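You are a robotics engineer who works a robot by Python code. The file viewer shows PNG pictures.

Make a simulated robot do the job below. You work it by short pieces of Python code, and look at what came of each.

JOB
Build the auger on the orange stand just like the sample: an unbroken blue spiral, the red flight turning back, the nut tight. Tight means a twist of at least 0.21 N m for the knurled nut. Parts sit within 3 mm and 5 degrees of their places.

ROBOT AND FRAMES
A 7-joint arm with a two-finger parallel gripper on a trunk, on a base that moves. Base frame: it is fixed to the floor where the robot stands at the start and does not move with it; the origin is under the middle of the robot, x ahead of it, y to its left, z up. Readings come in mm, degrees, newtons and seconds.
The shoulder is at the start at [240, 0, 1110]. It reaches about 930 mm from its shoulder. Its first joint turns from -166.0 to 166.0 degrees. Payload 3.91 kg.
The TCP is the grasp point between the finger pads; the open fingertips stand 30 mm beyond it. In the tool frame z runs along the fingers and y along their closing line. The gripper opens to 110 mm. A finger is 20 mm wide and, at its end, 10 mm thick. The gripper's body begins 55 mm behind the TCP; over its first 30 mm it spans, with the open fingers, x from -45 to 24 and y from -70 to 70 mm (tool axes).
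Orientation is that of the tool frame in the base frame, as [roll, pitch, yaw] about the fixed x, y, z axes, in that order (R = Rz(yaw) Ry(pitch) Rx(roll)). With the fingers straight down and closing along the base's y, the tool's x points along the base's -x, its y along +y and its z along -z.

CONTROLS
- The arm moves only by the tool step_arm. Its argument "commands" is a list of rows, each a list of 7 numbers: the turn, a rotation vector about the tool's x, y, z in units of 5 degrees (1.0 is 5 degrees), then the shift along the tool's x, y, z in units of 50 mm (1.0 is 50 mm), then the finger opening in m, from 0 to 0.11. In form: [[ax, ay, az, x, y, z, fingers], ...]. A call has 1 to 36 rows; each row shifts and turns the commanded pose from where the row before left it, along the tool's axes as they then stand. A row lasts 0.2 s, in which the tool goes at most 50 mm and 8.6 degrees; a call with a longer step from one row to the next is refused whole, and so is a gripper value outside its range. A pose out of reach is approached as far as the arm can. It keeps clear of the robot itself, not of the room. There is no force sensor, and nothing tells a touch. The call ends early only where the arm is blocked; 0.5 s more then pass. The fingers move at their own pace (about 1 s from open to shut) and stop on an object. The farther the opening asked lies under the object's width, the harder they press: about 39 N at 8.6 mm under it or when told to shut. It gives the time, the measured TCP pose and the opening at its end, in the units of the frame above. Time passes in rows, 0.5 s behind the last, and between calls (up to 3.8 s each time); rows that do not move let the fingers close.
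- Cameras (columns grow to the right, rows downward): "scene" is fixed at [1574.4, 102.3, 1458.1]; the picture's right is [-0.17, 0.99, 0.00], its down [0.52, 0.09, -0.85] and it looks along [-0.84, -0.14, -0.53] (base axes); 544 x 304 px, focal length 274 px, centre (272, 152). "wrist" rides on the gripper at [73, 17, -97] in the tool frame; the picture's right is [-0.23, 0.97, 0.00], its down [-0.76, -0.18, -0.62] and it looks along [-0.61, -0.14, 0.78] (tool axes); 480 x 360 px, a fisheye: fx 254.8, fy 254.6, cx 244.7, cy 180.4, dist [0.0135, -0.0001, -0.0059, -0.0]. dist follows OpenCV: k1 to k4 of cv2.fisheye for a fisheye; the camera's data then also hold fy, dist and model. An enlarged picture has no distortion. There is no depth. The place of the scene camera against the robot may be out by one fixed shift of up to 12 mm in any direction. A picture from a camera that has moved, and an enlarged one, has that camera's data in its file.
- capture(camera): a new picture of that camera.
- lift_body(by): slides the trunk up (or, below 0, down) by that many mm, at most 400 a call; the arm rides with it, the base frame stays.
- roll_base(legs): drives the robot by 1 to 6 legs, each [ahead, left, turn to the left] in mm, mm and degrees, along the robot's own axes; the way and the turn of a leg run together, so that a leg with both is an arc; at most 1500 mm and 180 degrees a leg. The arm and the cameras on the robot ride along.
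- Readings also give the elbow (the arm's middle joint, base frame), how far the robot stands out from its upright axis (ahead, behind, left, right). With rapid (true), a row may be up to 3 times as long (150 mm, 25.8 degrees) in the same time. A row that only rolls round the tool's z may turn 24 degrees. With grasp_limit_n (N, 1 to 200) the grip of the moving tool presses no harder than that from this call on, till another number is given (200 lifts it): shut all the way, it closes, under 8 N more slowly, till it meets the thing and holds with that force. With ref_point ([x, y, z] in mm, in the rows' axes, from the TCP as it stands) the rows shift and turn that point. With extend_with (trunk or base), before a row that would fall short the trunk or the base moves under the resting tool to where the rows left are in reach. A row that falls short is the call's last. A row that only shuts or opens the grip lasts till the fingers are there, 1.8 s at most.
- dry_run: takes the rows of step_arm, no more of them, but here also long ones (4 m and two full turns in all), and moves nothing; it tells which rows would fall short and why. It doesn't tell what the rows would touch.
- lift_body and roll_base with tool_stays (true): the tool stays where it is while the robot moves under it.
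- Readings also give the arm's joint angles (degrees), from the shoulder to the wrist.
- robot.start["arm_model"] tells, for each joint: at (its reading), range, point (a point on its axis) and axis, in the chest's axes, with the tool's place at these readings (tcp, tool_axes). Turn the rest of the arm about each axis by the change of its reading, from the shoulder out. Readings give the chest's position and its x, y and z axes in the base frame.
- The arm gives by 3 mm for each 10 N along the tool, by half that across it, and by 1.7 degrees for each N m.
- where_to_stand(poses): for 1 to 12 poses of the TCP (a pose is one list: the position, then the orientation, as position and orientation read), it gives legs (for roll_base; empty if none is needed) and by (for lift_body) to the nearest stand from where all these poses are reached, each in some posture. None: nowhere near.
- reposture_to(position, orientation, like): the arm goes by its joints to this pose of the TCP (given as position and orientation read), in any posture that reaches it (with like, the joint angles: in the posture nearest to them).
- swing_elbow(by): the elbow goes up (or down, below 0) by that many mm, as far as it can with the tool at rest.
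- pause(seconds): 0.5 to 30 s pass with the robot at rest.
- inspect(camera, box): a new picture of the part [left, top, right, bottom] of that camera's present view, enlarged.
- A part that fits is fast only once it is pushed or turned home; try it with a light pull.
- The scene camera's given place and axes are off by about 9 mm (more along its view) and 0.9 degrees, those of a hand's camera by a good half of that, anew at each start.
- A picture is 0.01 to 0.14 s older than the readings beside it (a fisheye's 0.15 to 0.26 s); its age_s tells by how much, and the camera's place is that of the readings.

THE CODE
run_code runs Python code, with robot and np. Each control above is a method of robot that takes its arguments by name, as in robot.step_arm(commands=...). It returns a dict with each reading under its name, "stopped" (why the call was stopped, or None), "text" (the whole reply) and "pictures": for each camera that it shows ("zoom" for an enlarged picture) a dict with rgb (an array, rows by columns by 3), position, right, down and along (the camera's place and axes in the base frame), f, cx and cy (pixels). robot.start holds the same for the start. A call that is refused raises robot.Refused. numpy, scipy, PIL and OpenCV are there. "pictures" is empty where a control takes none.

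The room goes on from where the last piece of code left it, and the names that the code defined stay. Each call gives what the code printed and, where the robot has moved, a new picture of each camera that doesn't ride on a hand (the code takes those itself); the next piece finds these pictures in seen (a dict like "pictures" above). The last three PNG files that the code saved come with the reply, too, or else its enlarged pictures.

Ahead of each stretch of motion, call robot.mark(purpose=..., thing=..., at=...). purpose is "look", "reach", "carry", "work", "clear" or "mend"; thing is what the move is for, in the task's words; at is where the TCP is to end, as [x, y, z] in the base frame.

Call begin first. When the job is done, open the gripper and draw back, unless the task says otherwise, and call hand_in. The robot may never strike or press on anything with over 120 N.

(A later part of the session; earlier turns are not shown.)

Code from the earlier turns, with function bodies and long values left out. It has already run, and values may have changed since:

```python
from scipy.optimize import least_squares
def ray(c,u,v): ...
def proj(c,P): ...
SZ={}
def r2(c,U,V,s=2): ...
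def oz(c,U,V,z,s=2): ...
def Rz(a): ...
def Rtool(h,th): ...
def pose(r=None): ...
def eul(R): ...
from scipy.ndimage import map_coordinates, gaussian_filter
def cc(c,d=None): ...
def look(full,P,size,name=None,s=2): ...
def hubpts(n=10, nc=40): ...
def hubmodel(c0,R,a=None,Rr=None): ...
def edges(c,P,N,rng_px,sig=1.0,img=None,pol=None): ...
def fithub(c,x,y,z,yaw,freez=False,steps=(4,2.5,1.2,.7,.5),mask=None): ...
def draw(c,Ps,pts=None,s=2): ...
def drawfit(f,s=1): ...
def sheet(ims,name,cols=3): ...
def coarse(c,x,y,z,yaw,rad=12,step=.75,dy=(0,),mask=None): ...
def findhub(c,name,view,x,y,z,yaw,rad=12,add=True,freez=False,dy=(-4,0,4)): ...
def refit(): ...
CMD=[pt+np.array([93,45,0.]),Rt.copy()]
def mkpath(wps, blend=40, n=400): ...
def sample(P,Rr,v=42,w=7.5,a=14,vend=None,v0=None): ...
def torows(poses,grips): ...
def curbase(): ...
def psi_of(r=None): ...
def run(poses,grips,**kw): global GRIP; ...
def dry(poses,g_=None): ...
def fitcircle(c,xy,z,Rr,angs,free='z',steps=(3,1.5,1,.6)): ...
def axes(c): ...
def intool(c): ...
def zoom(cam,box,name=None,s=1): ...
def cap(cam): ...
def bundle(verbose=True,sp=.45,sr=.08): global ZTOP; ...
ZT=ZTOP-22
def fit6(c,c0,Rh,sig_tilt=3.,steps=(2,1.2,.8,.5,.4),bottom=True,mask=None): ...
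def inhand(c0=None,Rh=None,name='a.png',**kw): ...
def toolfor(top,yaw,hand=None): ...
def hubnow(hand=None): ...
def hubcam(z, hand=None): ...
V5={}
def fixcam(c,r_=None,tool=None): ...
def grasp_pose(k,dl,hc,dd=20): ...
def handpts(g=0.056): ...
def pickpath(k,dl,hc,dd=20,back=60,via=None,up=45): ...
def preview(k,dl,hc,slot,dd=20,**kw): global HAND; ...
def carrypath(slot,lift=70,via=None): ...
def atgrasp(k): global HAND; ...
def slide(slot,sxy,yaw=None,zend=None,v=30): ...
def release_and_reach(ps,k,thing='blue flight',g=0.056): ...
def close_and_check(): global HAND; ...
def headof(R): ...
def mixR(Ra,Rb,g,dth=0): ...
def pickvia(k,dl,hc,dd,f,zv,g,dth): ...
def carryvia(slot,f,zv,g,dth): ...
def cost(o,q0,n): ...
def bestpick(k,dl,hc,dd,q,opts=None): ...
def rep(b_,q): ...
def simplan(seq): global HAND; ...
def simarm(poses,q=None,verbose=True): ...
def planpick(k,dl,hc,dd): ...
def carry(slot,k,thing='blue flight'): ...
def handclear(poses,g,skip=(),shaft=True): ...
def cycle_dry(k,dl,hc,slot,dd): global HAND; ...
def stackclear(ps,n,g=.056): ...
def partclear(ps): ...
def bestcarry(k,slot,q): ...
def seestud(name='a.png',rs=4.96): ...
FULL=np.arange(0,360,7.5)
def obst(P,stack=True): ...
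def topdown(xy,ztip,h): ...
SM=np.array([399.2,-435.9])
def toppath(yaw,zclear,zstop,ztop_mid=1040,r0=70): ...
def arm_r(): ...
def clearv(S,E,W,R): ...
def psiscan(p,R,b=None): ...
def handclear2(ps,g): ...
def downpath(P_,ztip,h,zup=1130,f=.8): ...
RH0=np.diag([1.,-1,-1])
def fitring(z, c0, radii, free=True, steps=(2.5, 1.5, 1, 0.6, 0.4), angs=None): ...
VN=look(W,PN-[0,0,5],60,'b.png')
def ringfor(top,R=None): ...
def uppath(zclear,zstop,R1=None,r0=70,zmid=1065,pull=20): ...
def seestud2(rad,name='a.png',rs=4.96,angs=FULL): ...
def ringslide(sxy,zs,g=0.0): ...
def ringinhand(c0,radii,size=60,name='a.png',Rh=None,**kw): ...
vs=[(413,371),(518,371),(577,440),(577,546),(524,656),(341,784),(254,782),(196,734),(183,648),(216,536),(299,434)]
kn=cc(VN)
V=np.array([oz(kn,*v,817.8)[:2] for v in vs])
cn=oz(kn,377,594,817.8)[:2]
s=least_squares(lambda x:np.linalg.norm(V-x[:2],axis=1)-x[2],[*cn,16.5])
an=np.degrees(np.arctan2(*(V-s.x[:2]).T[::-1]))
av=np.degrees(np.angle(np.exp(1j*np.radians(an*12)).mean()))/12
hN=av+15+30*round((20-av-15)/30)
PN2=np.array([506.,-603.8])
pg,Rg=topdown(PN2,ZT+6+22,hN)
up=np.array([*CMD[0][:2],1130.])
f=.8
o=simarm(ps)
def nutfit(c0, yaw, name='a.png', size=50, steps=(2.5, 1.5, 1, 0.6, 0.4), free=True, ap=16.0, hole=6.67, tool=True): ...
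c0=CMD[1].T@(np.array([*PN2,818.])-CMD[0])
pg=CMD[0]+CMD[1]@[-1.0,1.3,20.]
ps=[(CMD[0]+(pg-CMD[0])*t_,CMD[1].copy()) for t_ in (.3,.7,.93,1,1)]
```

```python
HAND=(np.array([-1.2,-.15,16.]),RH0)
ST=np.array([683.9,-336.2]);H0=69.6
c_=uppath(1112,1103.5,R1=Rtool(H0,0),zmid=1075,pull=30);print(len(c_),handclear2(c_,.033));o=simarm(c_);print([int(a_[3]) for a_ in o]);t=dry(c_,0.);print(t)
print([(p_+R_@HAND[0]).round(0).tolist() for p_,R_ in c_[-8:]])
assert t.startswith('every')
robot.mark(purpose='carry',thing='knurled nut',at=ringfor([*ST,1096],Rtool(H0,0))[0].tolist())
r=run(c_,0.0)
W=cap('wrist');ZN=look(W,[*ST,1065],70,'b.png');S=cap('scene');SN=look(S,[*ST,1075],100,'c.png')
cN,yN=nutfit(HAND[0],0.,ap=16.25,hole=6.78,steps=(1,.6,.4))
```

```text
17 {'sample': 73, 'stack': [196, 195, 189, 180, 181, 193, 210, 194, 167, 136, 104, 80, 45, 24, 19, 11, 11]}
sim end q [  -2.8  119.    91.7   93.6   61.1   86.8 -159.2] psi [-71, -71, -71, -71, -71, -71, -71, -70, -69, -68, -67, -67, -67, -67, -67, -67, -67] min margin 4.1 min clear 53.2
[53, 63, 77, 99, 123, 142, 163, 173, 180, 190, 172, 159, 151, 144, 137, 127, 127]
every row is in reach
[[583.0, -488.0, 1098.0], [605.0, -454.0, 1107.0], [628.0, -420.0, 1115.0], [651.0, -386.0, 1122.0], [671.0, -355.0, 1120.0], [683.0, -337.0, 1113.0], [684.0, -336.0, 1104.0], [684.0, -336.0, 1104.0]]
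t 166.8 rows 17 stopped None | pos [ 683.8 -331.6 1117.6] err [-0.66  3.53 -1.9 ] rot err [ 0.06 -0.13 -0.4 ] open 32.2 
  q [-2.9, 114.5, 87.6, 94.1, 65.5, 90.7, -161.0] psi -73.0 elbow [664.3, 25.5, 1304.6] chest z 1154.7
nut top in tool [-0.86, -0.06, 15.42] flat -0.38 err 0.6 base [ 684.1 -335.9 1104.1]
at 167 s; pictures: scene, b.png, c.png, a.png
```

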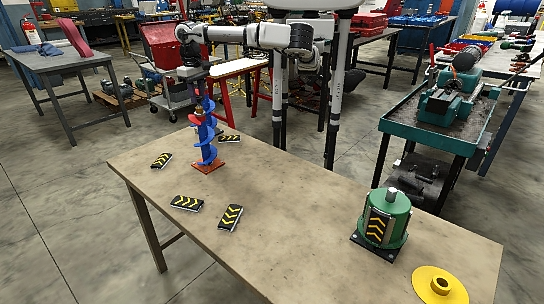

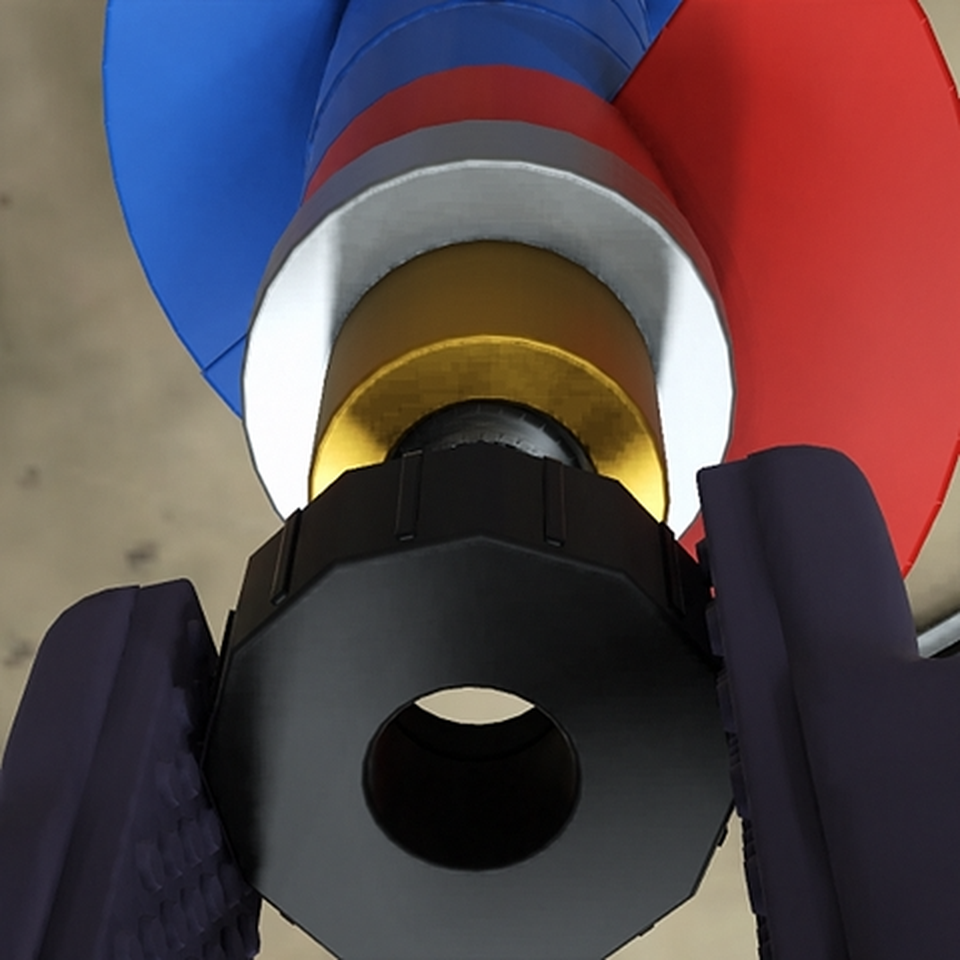

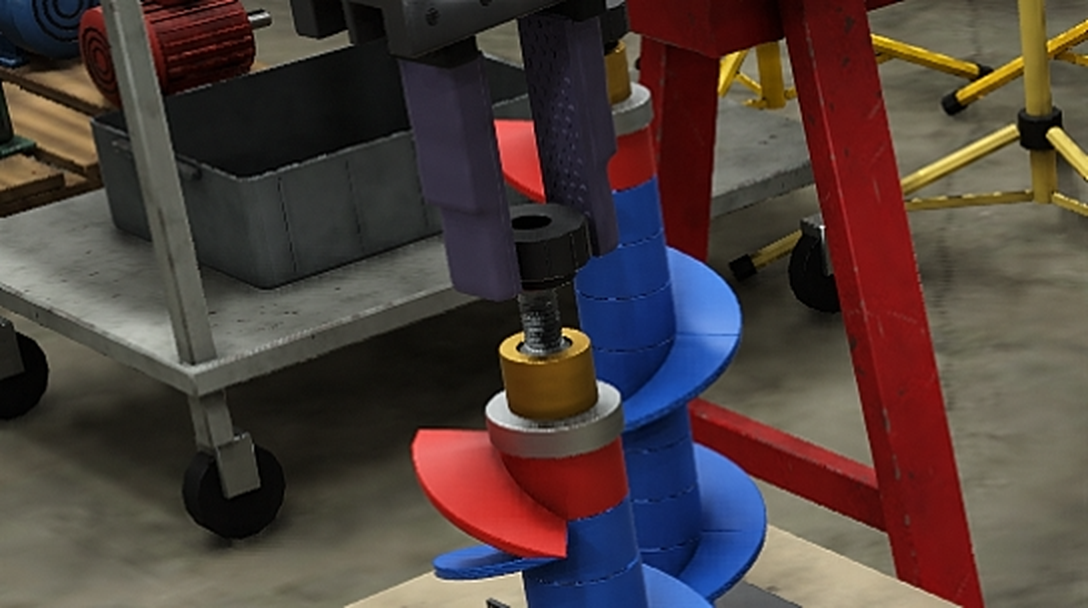

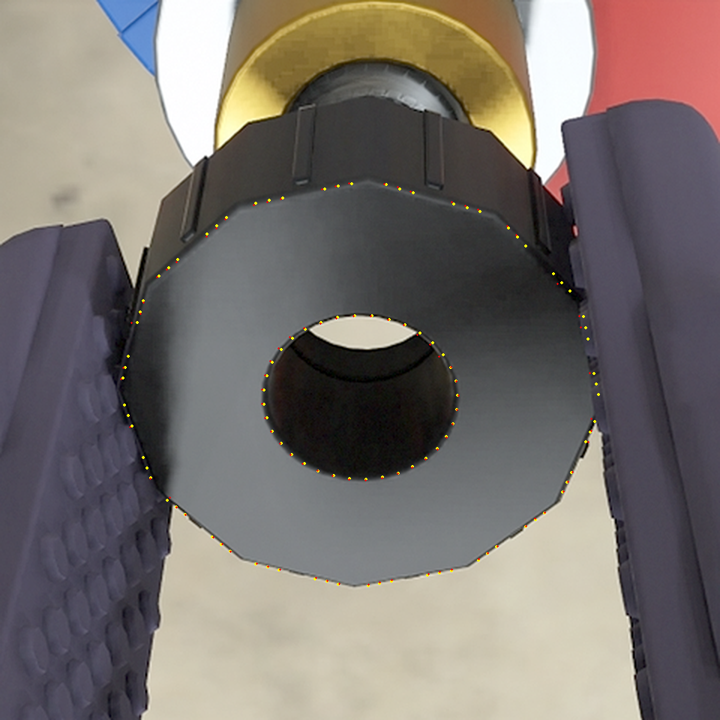

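```python
v=cc(ZN)['position'][:2]-ST;a0=np.degrees(np.arctan2(v[1],v[0]));ims=[]
for n,zz_,r_,span in (('washer',1043.,20.9,110),('sleeve',1063.,13.9,80),('sleeve bore',1063.,8.85,50)):
    an=a0+np.arange(-span,span+1,5.)
    p1,e,im=fitring(ZN,[*ST,zz_],(r_,),free=False,angs=an,steps=(2,1,.6,.4));p2,e2,im=fitring(ZN,p1,(r_,),free=True,angs=an,steps=(.6,.4));print(n,p1,round(e,2),p2,round(e2,2));ims.append(im.resize((480,480)))
sheet(ims,'a.png')
ks=cc(SN)
pn,m,P,e=fitcircle(SN,oz(ks,531,222,1102)[:2],1102,6.78,FULL,'xy',steps=(1,.7,.5));print('scene nut bore',pn)
ps_,m2,P2,e=fitcircle(SN,(684,-336.4),1061.5,13.9,np.arange(-100,161,10.),'yz',steps=(1.5,1,.7));print('scene sleeve',ps_)
o_,d_=ray(ks,*proj(ks,pn[:3])[0]);t_=(np.array([684,-336.4])-o_[:2])@d_[:2]/(d_[:2]@d_[:2]);print('nut axis nearest to the shaft',o_+t_*d_)
o_,d_=r2(cc(SZ['samp']),346,274);t_=(np.array([684,-336.4])-o_[:2])@d_[:2]/(d_[:2]@d_[:2]);print('stud',o_+t_*d_)
zz=hubcam(look(intool(W),HAND[0]+[0,0,9],40),(np.zeros(3),RH0));c=RH0@cN;v=cc(zz)['position'];a1=np.degrees(np.arctan2(v[1],v[0]))+180
for z0 in (-18,-14): print('bore edge',fitcircle(zz,c[:2],c[2]+z0,6.78,a1+np.arange(-30,31,5.),'z',steps=(1,.6,.4))[0][2]-c[2])
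draw(SN,np.vstack([P,P2]),None,4).crop((800,300,1400,900)).save('b.png')
```

```text
washer [ 683.6 -338.  1043. ] 0.22 [ 683.1 -338.4 1041.1] 0.25
sleeve [ 684.  -337.6 1063. ] 0.19 [ 684.2 -337.3 1063.8] 0.15
sleeve bore [ 684.  -337.4 1063. ] 0.14 [ 684.4 -336.8 1064.7] 0.08
scene nut bore [ 684.4 -335.2 1102.     6.8]
scene sleeve [ 684.  -336.3 1061.7   13.9]
nut axis nearest to the shaft [ 683.6 -335.6 1101.7]
stud [ 683.9 -336.1 1079.3]
bore edge -18.0096645452323
numpy/_core/fromnumeric.py:3860: RuntimeWarning: Mean of empty slice.
  return _methods._mean(a, axis=axis, dtype=dtype,
numpy/_core/_methods.py:144: RuntimeWarning: invalid value encountered in scalar divide
  ret = ret.dtype.type(ret / rcount)
bore edge -13.127043681074674
at 167 s; pictures: a.png, b.png
```

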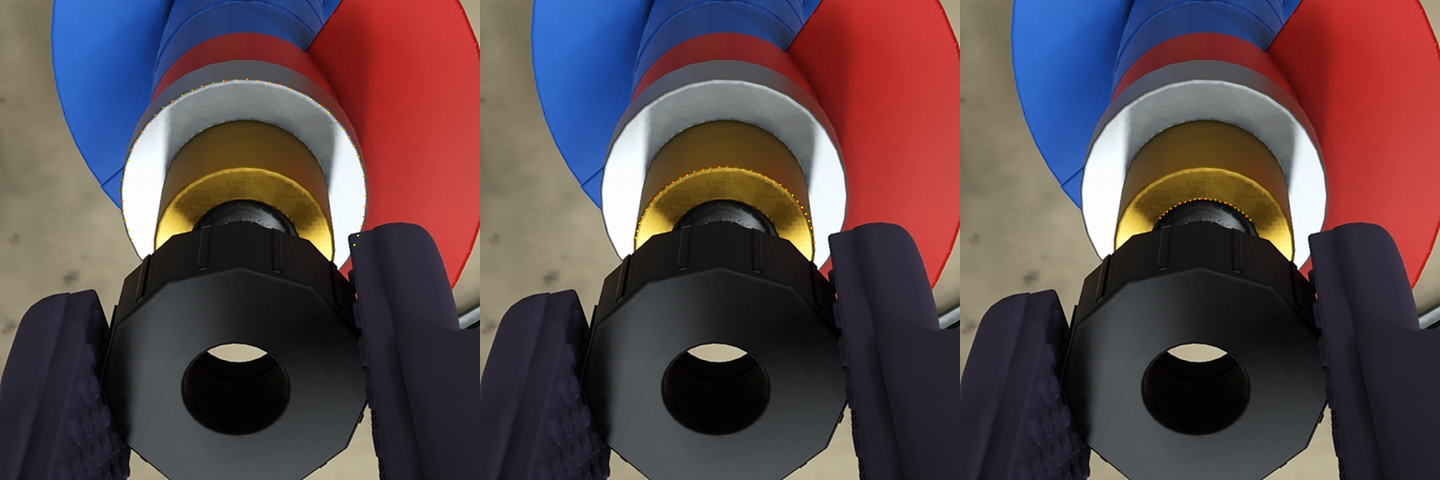

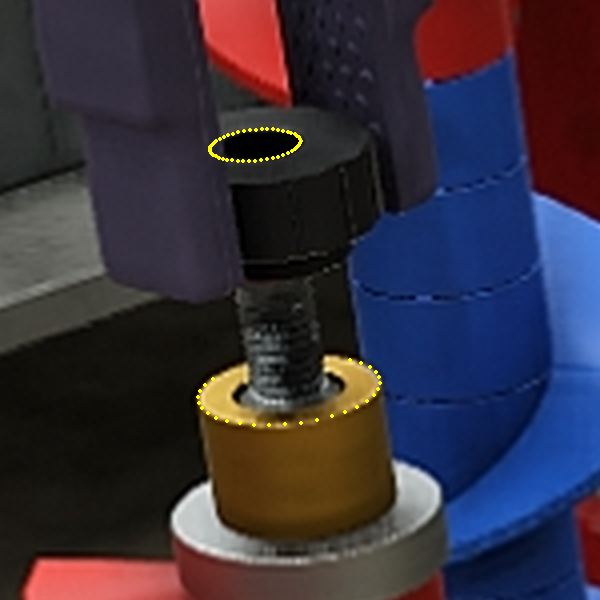

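```python
HAND=(np.array([-1.05,-.1,15.7]),RH0);NX=np.array([684.1,-337.0])
def nutz(name='b.png',zg=None):
    S=cap('scene');z=look(S,[*ST,1075],100);ks=cc(z);g=gaussian_filter(z['rgb'].astype(float).sum(2),.7)
    A=np.radians(FULL);C=np.stack([np.cos(A),np.sin(A),0*A],1);best=(-1e9,)
    for zt in np.arange(1076,1104,.2):
        for dy in np.arange(-1.5,1.6,.25):
            c=np.array([684-.44*dy,-336.3+.9*dy,zt]);u1=proj(ks,c+5.2*C);u2=proj(ks,c+8.6*C)
            s=np.clip(map_coordinates(g,u2.T[::-1],order=1)-map_coordinates(g,u1.T[::-1],order=1),-30,90).sum()
            if s>best[0]: best=(s,c)
    c=best[1];im=draw(dict(z,rgb=255*(z['rgb']/255.)**.7),c+6.78*C[::4],None,4).crop((800,300,1400,900));im.save(name)
    print('scene: nut top',c,'| commanded top',(CMD[0]+CMD[1]@HAND[0])[2].round(1));return c
ps=[ringfor([*NX,z]) for z in (1102,1099.5,1097.5,1096,1096)]
r=run(ps,0.0)
nutz();cN,yN=nutfit(HAND[0],0.,ap=16.25,hole=6.78,steps=(1.5,1,.6,.4))
```

```text
t 168.0 rows 5 stopped None | pos [ 683.4 -333.8 1109.8] err [-1.16  2.25 -1.9 ] rot err [ 0.09 -0.04 -0.5 ] open 32.2 
  q [-2.6, 114.0, 88.3, 94.3, 66.0, 90.0, -161.2] psi -73.0 elbow [662.9, 27.4, 1303.4] chest z 1154.6
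scene: nut top [ 684.  -336.3 1094.4] | commanded top 1096.0
nut top in tool [-0.84, -0.06, 15.39] flat -0.24 err 0.65 base [ 684.2 -336.8 1096.3]
at 168 s; pictures: scene, b.png, a.png
```

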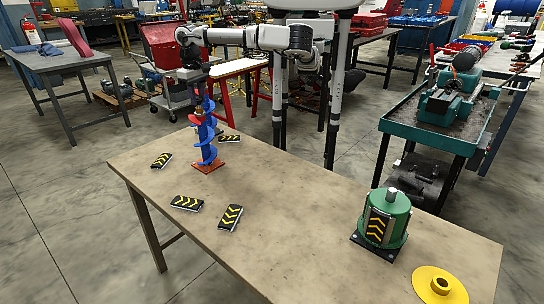

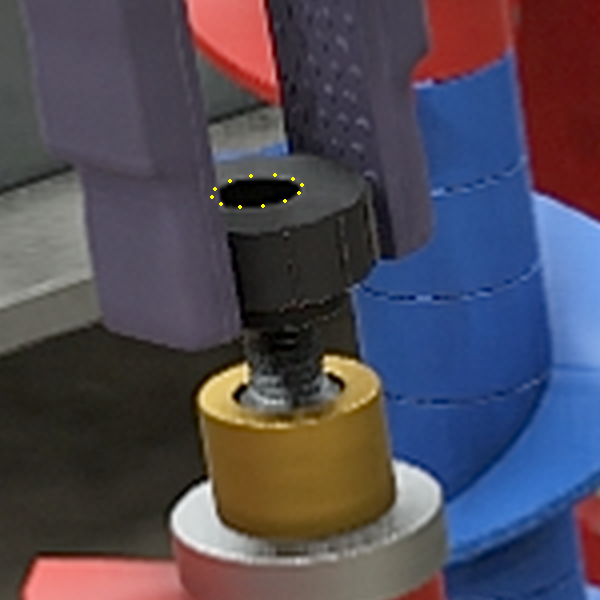

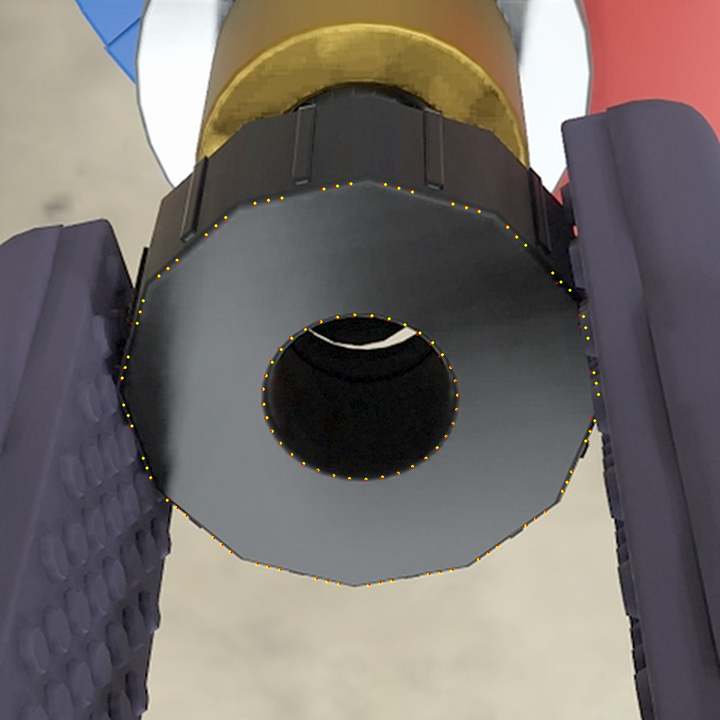

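```python
ps=[ringfor([*NX,z]) for z in (1094,1092,1092)]
r=run(ps,0.0)
nutz();cN,yN=nutfit(HAND[0],0.,ap=16.25,hole=6.78,steps=(1.5,1,.6,.4))
```

```text
t 168.9 rows 3 stopped None | pos [ 682.1 -334.7 1105.1] err [-2.46  1.35 -2.6 ] rot err [ 0.06 -0.13 -0.5 ] open 32.2 
  q [-2.7, 113.7, 88.7, 94.7, 66.3, 89.5, -161.4] psi -73.0 elbow [666.7, 25.6, 1299.9] chest z 1154.6
scene: nut top [ 684.  -336.3 1090. ] | commanded top 1092.0
nut top in tool [-0.83, -0.05, 15.38] flat -0.17 err 0.68 base [ 684.2 -336.8 1092.3]
at 169 s; pictures: scene, b.png, a.png
```

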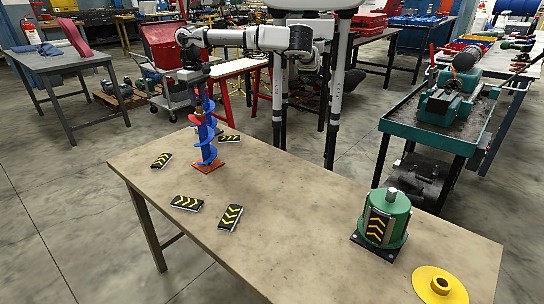

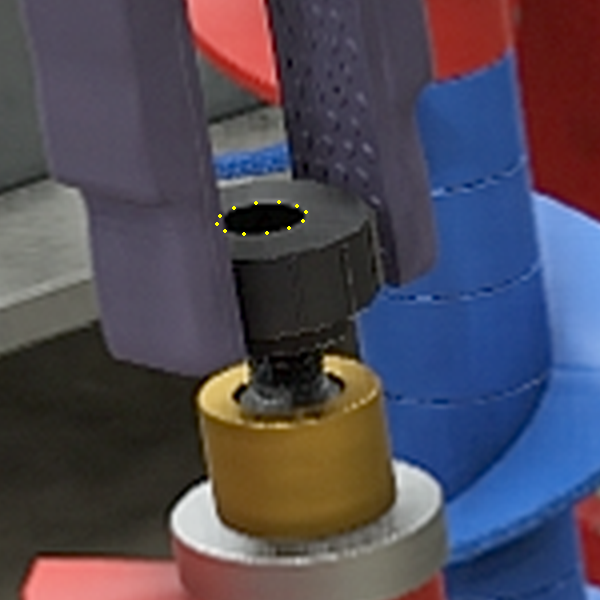

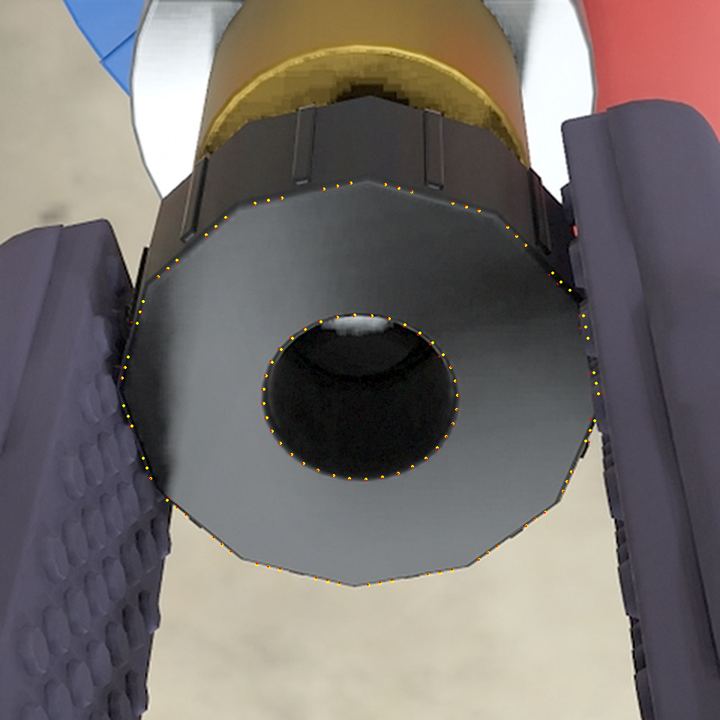

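```python
ps=[ringfor([*NX,z]) for z in (1089.5,1087.5,1087.5)]
r=run(ps,0.0)
nutz();cN,yN=nutfit(HAND[0],0.,ap=16.25,hole=6.78,steps=(1.5,1,.6,.4))
```

```text
t 169.6 rows 3 stopped None | pos [ 681.8 -334.6 1103.4] err [-2.76  1.45  0.2 ] rot err [ 0.09 -0.04 -0.5 ] open 32.2 
  q [-2.6, 113.5, 88.9, 94.8, 66.4, 89.3, -161.4] psi -73.0 elbow [666.5, 24.4, 1301.0] chest z 1155.1
scene: nut top [ 683.9 -336.1 1087.2] | commanded top 1087.5
nut top in tool [-0.91, -0.06, 15.55] flat -0.13 err 0.57 base [ 684.2 -336.9 1087.7]
at 170 s; pictures: scene, b.png, a.png
```

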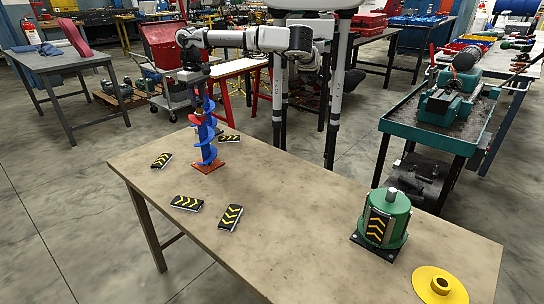

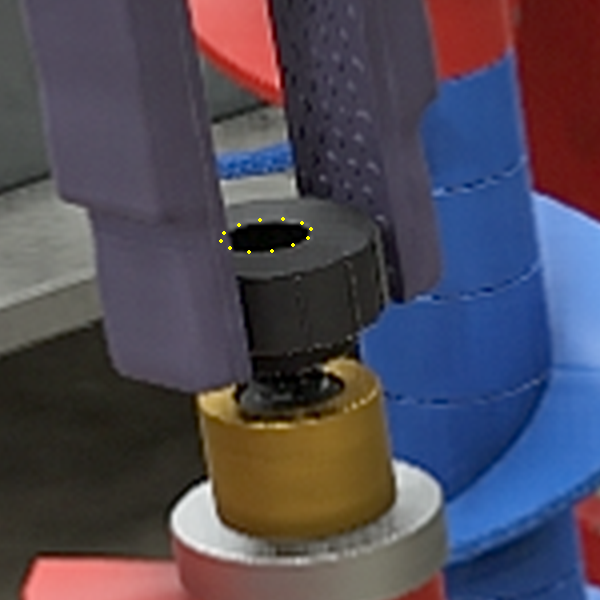

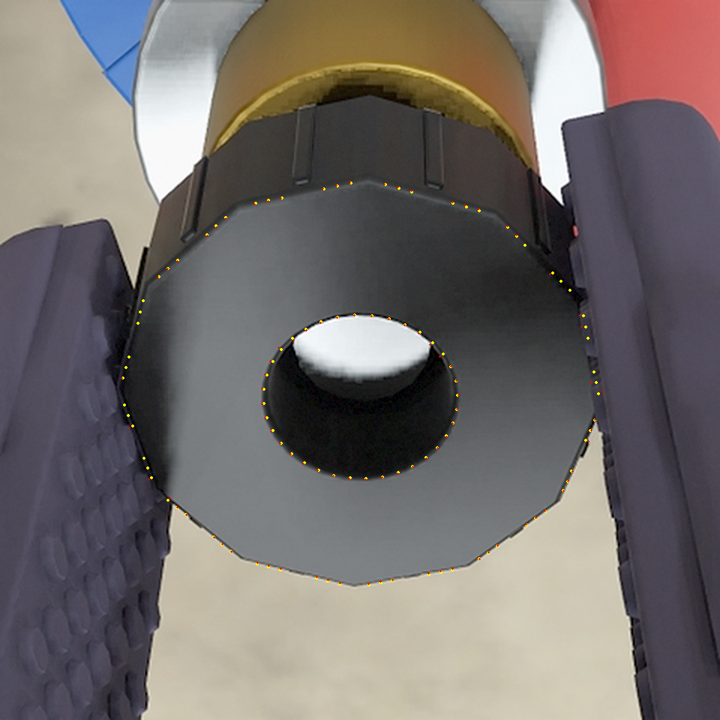

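```python
def turnposes(deg,dz,ref,steps=None):
    n=int(np.ceil(abs(deg)/23.0))+1
    w=np.ones(n);w[0]=w[-1]=.5;fr=np.cumsum(w)/w.sum() if steps is None else np.cumsum(steps)/abs(deg)
    c=CMD[0]+CMD[1]@ref;out=[]
    for f_ in fr:
        R=Rz(-deg*f_)@CMD[1];out.append((c+[0,0,dz*f_]-R@ref,R))
    return out
ps=turnposes(324,-1.5,HAND[0]);ps+=[ps[-1]];print(len(ps),dry(ps,0.))
robot.mark(purpose='work',thing='knurled nut',at=ps[-1][0].tolist())
try:
    r=run(ps,0.0,grasp_limit_n=15)
    nutz();cN,yN=nutfit(HAND[0],0.,ap=16.25,hole=6.78,steps=(1.5,1,.6,.4))
except robot.Refused as e: print('refused',e)
```

```text
17 every row is in reach
t 173.2 rows 17 stopped None | pos [ 683.  -334.7 1101.8] err [-0.91  1.26  0.1 ] rot err [ 0.12 -0.07 -0.3 ] open 32.3 
  q [-1.2, 100.4, 77.3, 95.1, 78.3, 101.5, 158.5] psi -90.5 elbow [685.9, 18.0, 1228.5] chest z 1155.1
scene: nut top [ 684.5 -337.4 1086.6] | commanded top 1086.0
nut top in tool [-1.17, -0.21, 15.97] flat 0.06 err 0.68 base [ 684.  -337.1 1085.7]
at 173 s; pictures: scene, b.png, a.png
```

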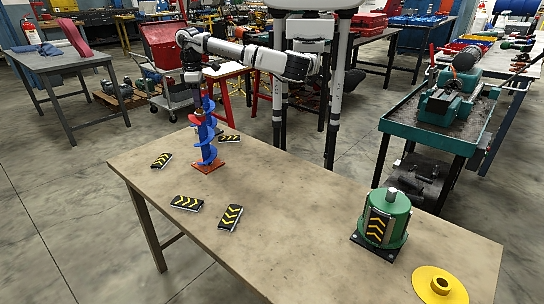

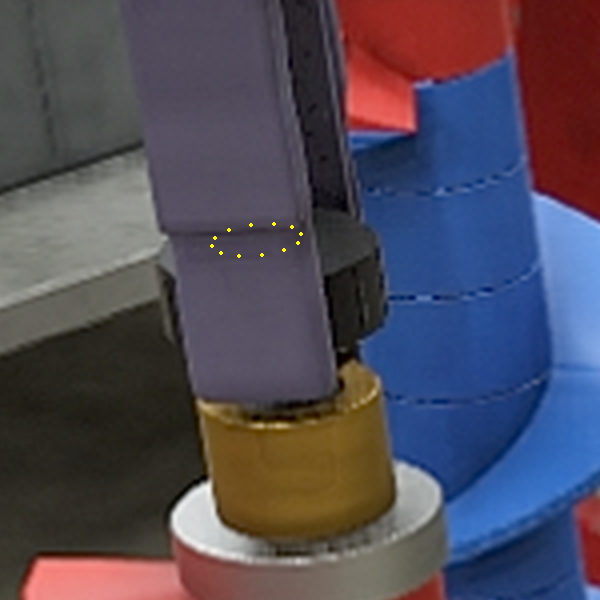

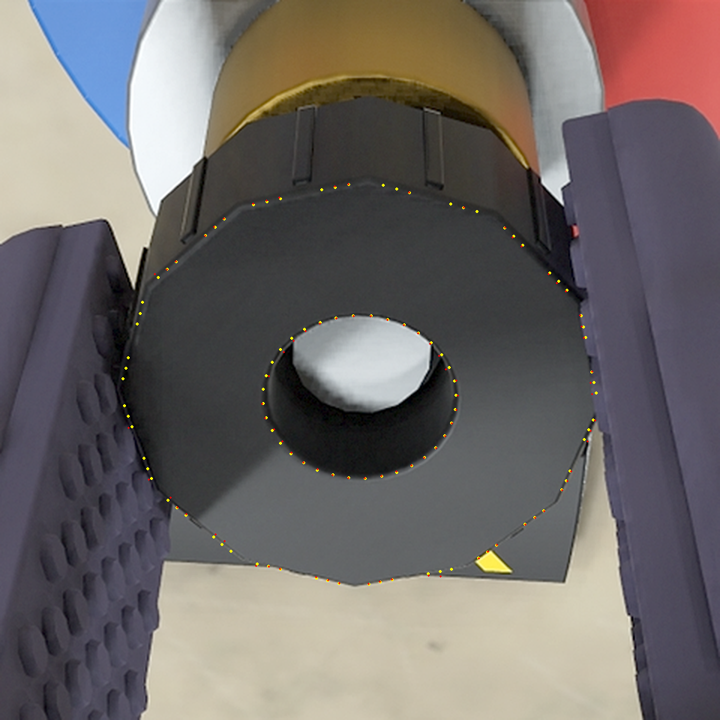

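```python
def studdepth(cN,guess,name='b.png'):
    W=cap('wrist');zz=hubcam(look(intool(W),cN+[0,0,3],24),(np.zeros(3),RH0));c=RH0@cN;v=cc(zz)['position'];a1=np.degrees(np.arctan2(v[1],v[0]))+180
    p_,m,P,e=fitcircle(zz,c[:2],c[2]-guess,4.96,a1+np.arange(-75,76,5.),'z',steps=(1.2,.8,.5,.3));draw(zz,P,m).resize((600,600)).save(name)
    print('stud top below nut top',round(c[2]-p_[2],2),'err',round(e,2));return c[2]-p_[2]
d1=studdepth(cN,6.)
def restroke(deg=330,dz=-1.8,back=330,lim=15,shift=(0,0,0)):
    sv=[CMD[0].copy(),CMD[1].copy()]
    b_=turnposes(-back,0,np.zeros(3));n=len(b_);b_=[(p_+np.array(shift)*(i+1)/n,R_) for i,(p_,R_) in enumerate(b_)]
    CMD[:]=b_[-1];f_=turnposes(deg,dz,np.zeros(3));CMD[:]=sv
    ps=[tuple(sv)]+b_+[b_[-1]]+f_+[f_[-1]];g_=[.046]*(1+len(b_))+[0.]*(2+len(f_))
    t=robot.dry_run(commands=torows(ps,g_))['text'];print(len(ps),t);assert t.startswith('every')
    robot.mark(purpose='work',thing='knurled nut',at=ps[-1][0].tolist())
    return run(ps,g_,grasp_limit_n=lim)
sh=CMD[1]@[-1.0,0,0]
r=restroke(shift=sh)
cN,yN=nutfit(np.array([0,0,14.5]),0.,ap=16.25,hole=6.78,steps=(2,1.5,1,.6,.4));d2=studdepth(cN,d1-1.8);S=cap('scene');_=look(S,[*ST,1060],100,'c.png')
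```

```text
stud top below nut top 5.98 err 0.44
35 every row is in reach
t 182.1 rows 35 stopped None | pos [ 681.9 -334.5 1099. ] err [-2.28  2.42 -0.9 ] rot err [-0.12  0.07 -0.7 ] open 32.3 
  q [-1.0, 100.0, 77.2, 95.1, 78.5, 101.6, 158.8] psi -91.0 elbow [687.7, 19.3, 1223.7] chest z 1154.2
nut top in tool [-0.83, -0.29, 15.26] flat -0.15 err 0.66 base [ 684.1 -337.8 1084.6]
stud top below nut top 4.35 err 0.69
at 182 s; pictures: scene, a.png, b.png, c.png
```

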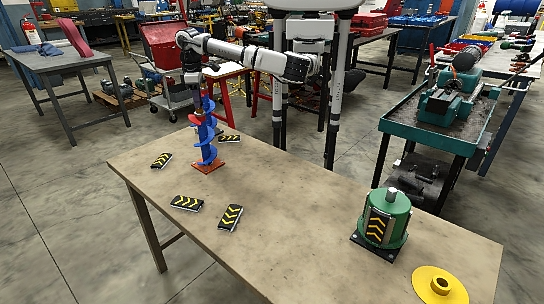

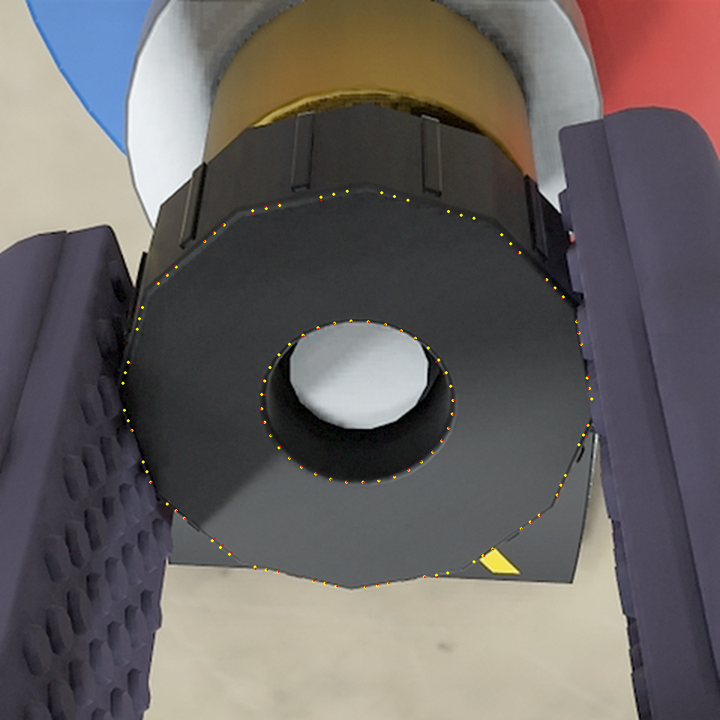

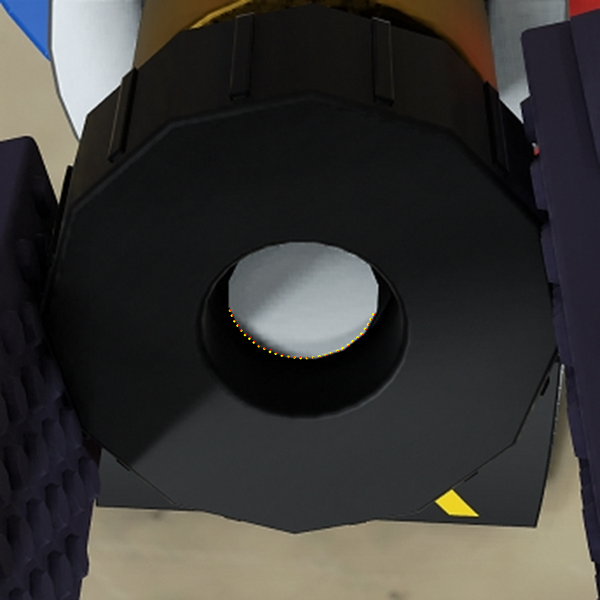

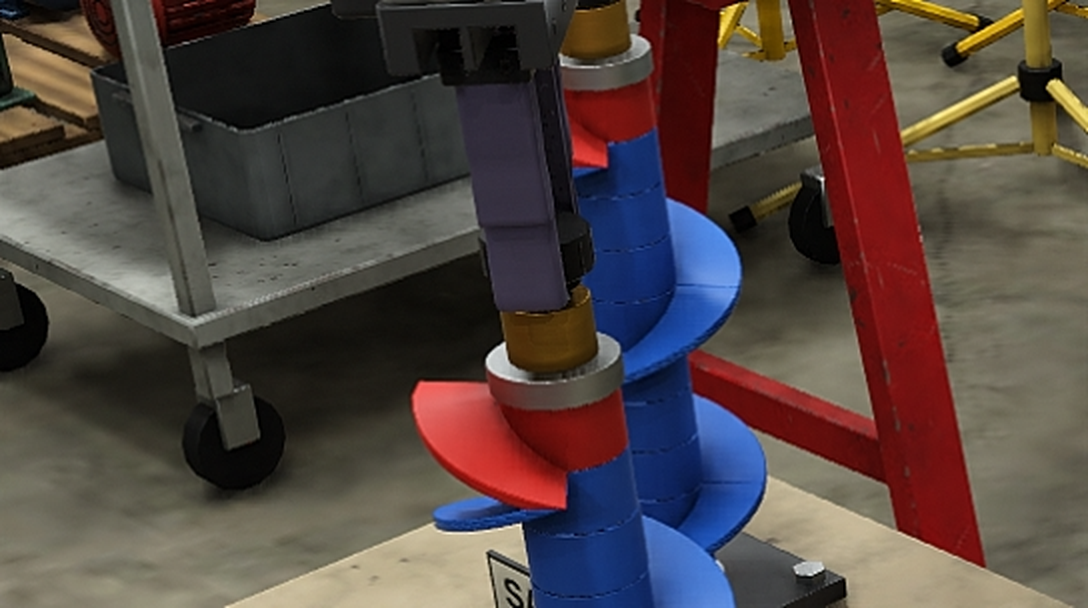

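```python
r=restroke(dz=-1.6)
cN,yN=nutfit(np.array([-.5,0,15.2]),0.,ap=16.25,hole=6.78,steps=(2,1.5,1,.6,.4));d3=studdepth(cN,d2-1.6);S=cap('scene');_=look(S,[*ST,1060],100,'c.png')
ks=cc(V5['sample']);Pt=np.array([*SM,1080.5])
p_,m,P,e=fitcircle(V5['sample'],Pt[:2],Pt[2],6.78,FULL,'xy',steps=(1,.7,.5));print('sample bore',p_)
v=ks['position'][:2]-SM;a1=np.degrees(np.arctan2(v[1],v[0]))+180
p2,m,P2,e=fitcircle(V5['sample'],p_[:2],p_[2]-1.7,4.96,a1+np.arange(-70,71,10.),'z',steps=(.8,.6,.5));print('sample recess',p_[2]-p2[2])
```

```text
35 every row is in reach
t 191.2 rows 35 stopped None | pos [ 683.2 -333.9 1096.3] err [-0.98  3.02 -2.  ] rot err [-0.12  0.07 -0.6 ] open 32.3 
  q [-1.4, 101.2, 78.6, 95.2, 77.5, 100.1, 158.9] psi -89.5 elbow [688.6, 21.6, 1232.5] chest z 1154.8
nut top in tool [-0.52, -0.3, 14.81] flat -0.11 err 0.86 base [ 684.  -337.5 1083.5]
stud top below nut top 2.73 err 0.74
sample bore [ 399.5 -436.1 1080.5    6.8]
sample recess 1.6457661093936622
at 191 s; pictures: scene, a.png, b.png, c.png
```

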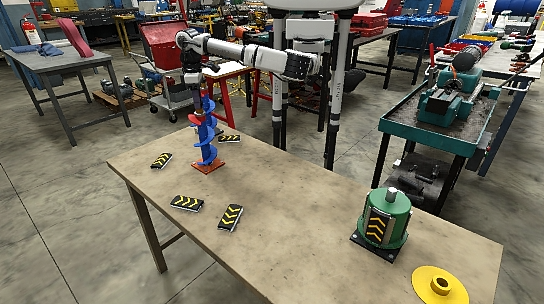

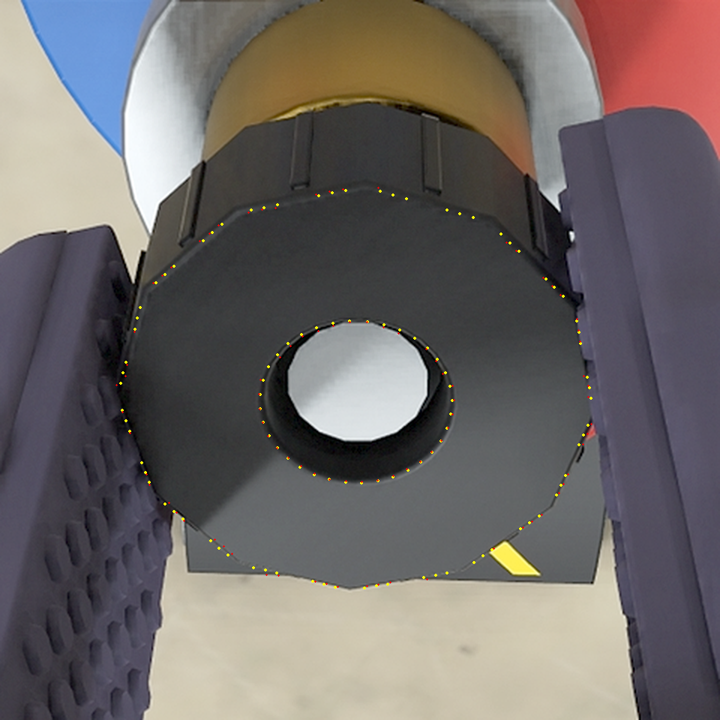

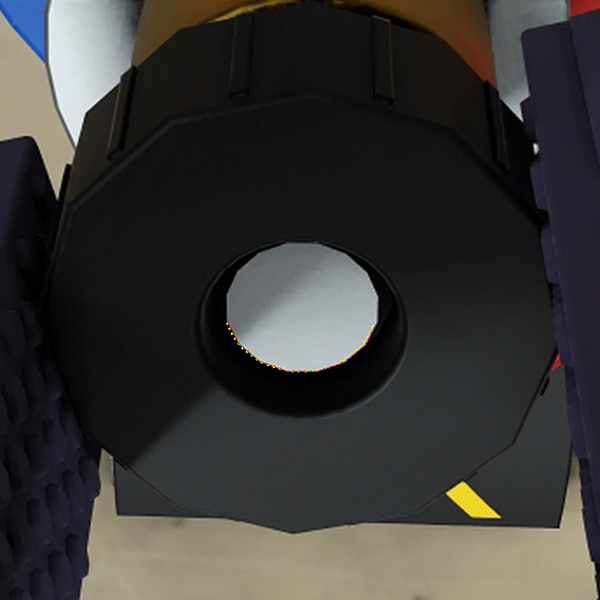

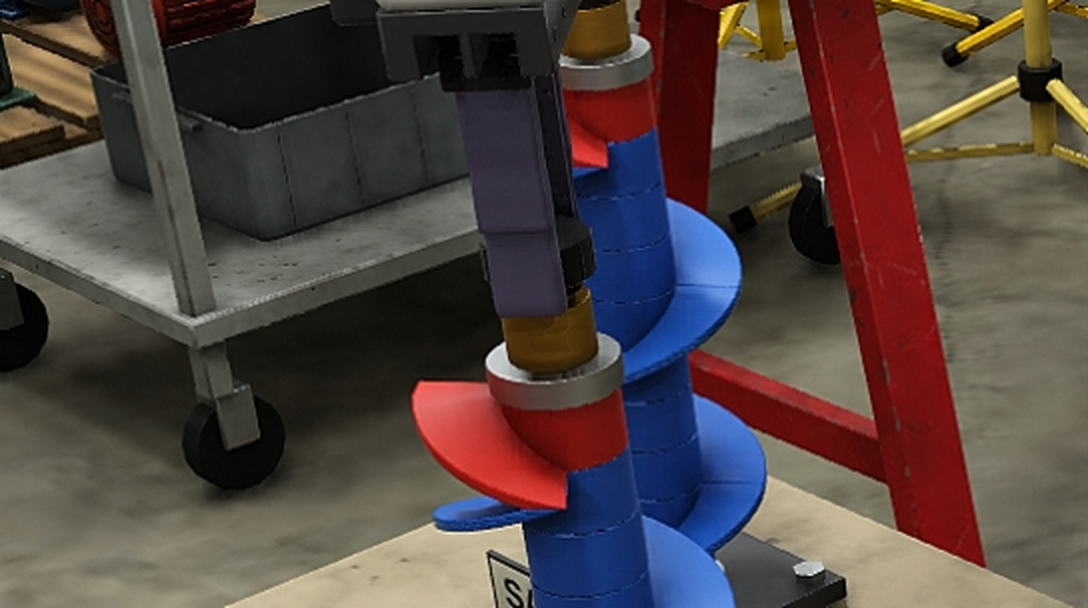

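```python
r=restroke(deg=225,dz=-1.1)
cN,yN=nutfit(np.array([-.5,0,15.2]),0.,ap=16.25,hole=6.78,steps=(2,1.5,1,.6,.4));d4=studdepth(cN,d3-1.1);S=cap('scene');_=look(S,[*ST,1060],100,'c.png')
```

```text
30 every row is in reach
t 199.2 rows 30 stopped None | pos [ 681.5 -333.6 1095.4] err [-2.68  3.32 -1.8 ] rot err [-0.  -0.   0.1] open 32.3 
  q [-1.5, 101.3, 78.9, 95.4, 77.5, 99.7, 53.3] psi -89.0 elbow [685.2, 19.3, 1231.9] chest z 1155.3
nut top in tool [-0.26, -0.11, 14.73] flat -0.52 err 0.48 base [ 684.5 -336.9 1082.5]
stud top below nut top 1.43 err 0.31
at 199 s; pictures: scene, a.png, b.png, c.png
```

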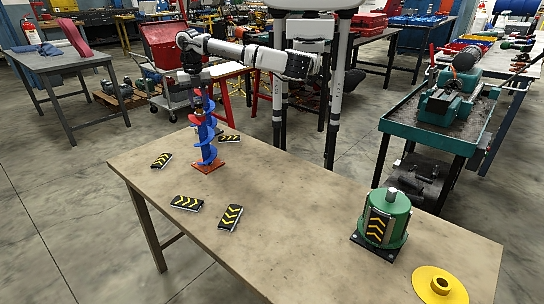

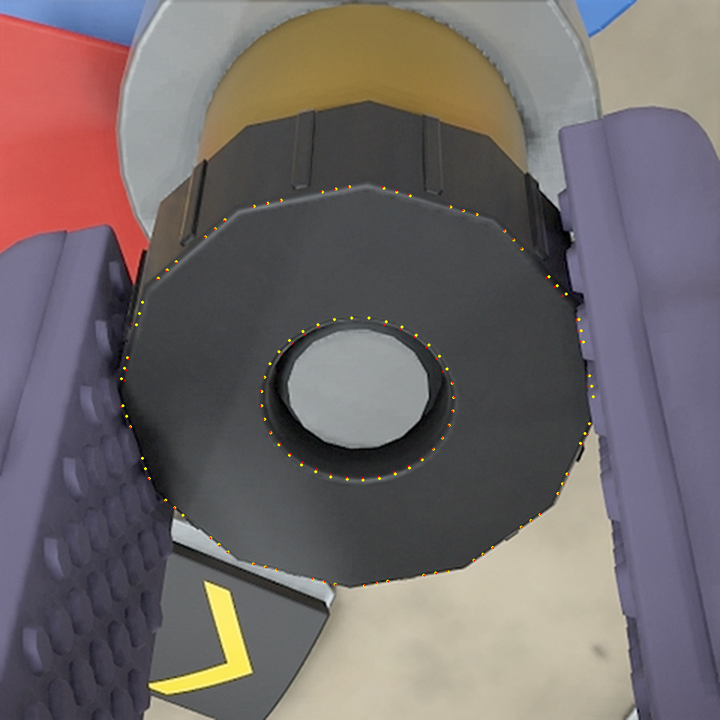

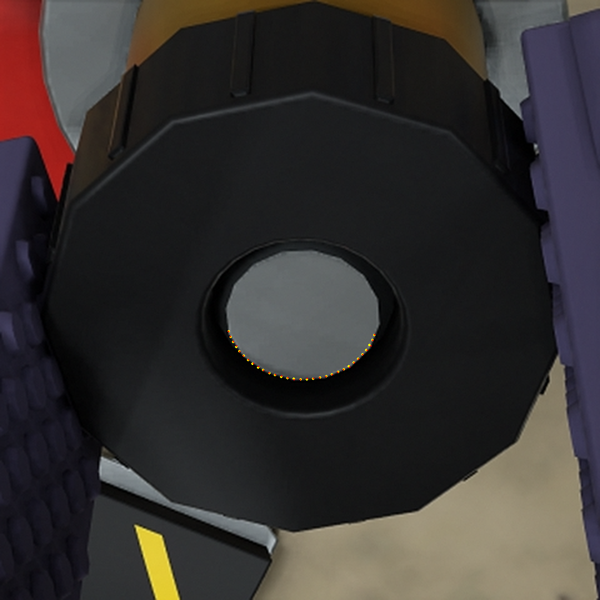

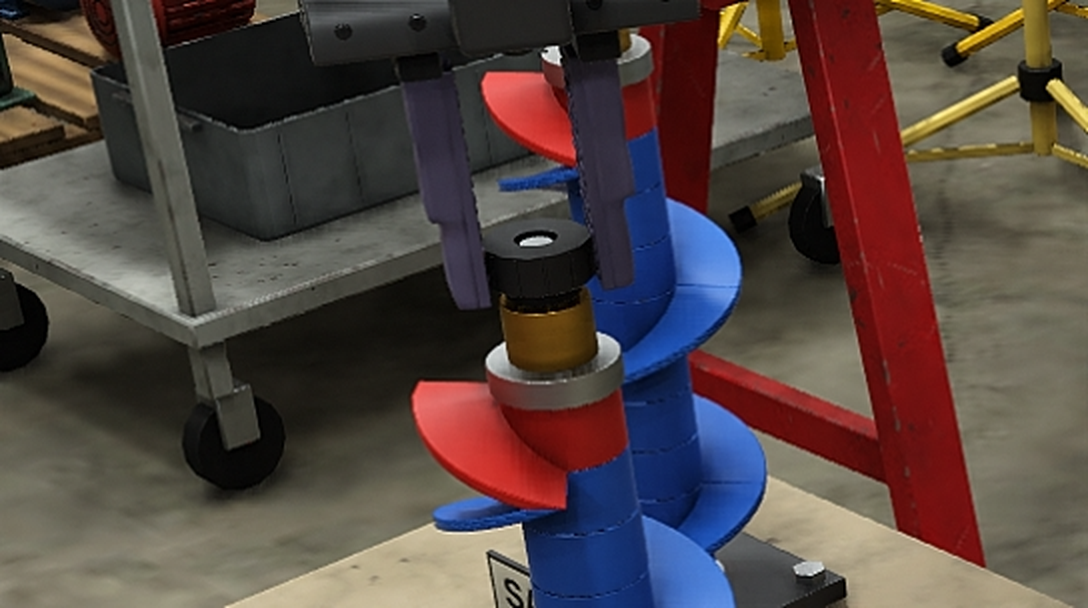

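```python
def turnon(deg,step=11,lim=15):
    global cN,yN
    n=int(np.ceil(deg/step));ps=turnposes(deg,-deg*1.75/360,np.zeros(3),steps=np.full(n,deg/n));ps+=[ps[-1]]
    t=dry(ps,0.);assert t.startswith('every'),t
    robot.mark(purpose='work',thing='knurled nut',at=ps[-1][0].tolist())
    r=run(ps,0.0,grasp_limit_n=lim)
    cN,yN=nutfit(cN,yN,ap=16.25,hole=6.78,steps=(2,1.5,1,.6,.4));return studdepth(cN,1.)
d5=turnon(52)
```

```text
t 200.6 rows 6 stopped None | pos [ 681.6 -333.8 1095.2] err [-2.58  3.12 -1.75] rot err [ 0.09 -0.04 -0.2 ] open 32.3 
  q [-1.4, 100.8, 78.6, 95.5, 78.0, 100.1, 105.4] psi -89.5 elbow [688.2, 20.9, 1231.3] chest z 1155.7
nut top in tool [-0.47, -0.2, 14.99] flat -0.75 err 0.72 base [ 684.5 -337.3 1082. ]
stud top below nut top 1.24 err 0.47
at 201 s; pictures: scene, a.png, b.png
```

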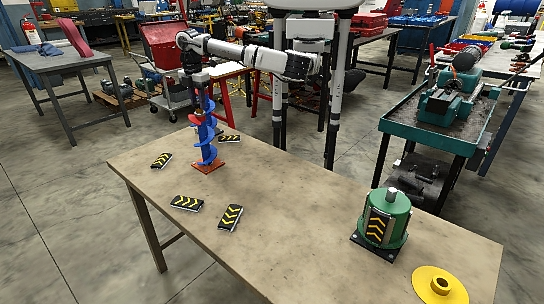

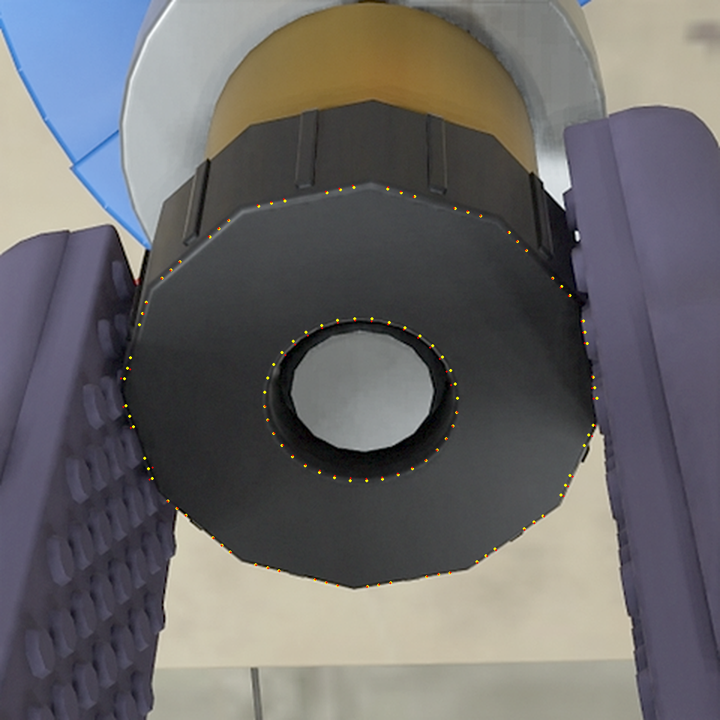

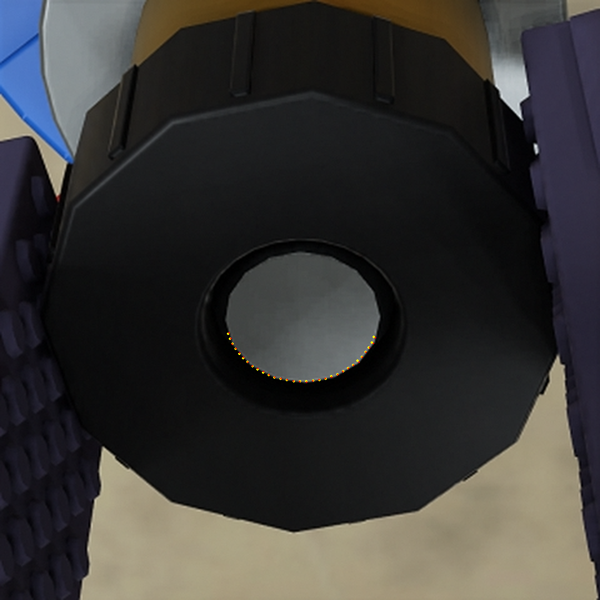

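```python
d6=turnon(53)
```

```text
t 202.1 rows 6 stopped None | pos [ 681.4 -333.9 1094.9] err [-2.78  3.02 -1.79] rot err [ 0.  -0.  -0.5] open 32.3 
  q [-1.2, 100.8, 78.4, 95.2, 77.9, 100.4, 158.7] psi -89.5 elbow [687.1, 18.8, 1230.9] chest z 1152.7
nut top in tool [-0.53, -0.25, 14.93] flat 0.54 err 0.77 base [ 684.1 -337.5 1081.8]
stud top below nut top 1.14 err 0.48
at 202 s; pictures: scene, a.png, b.png
```

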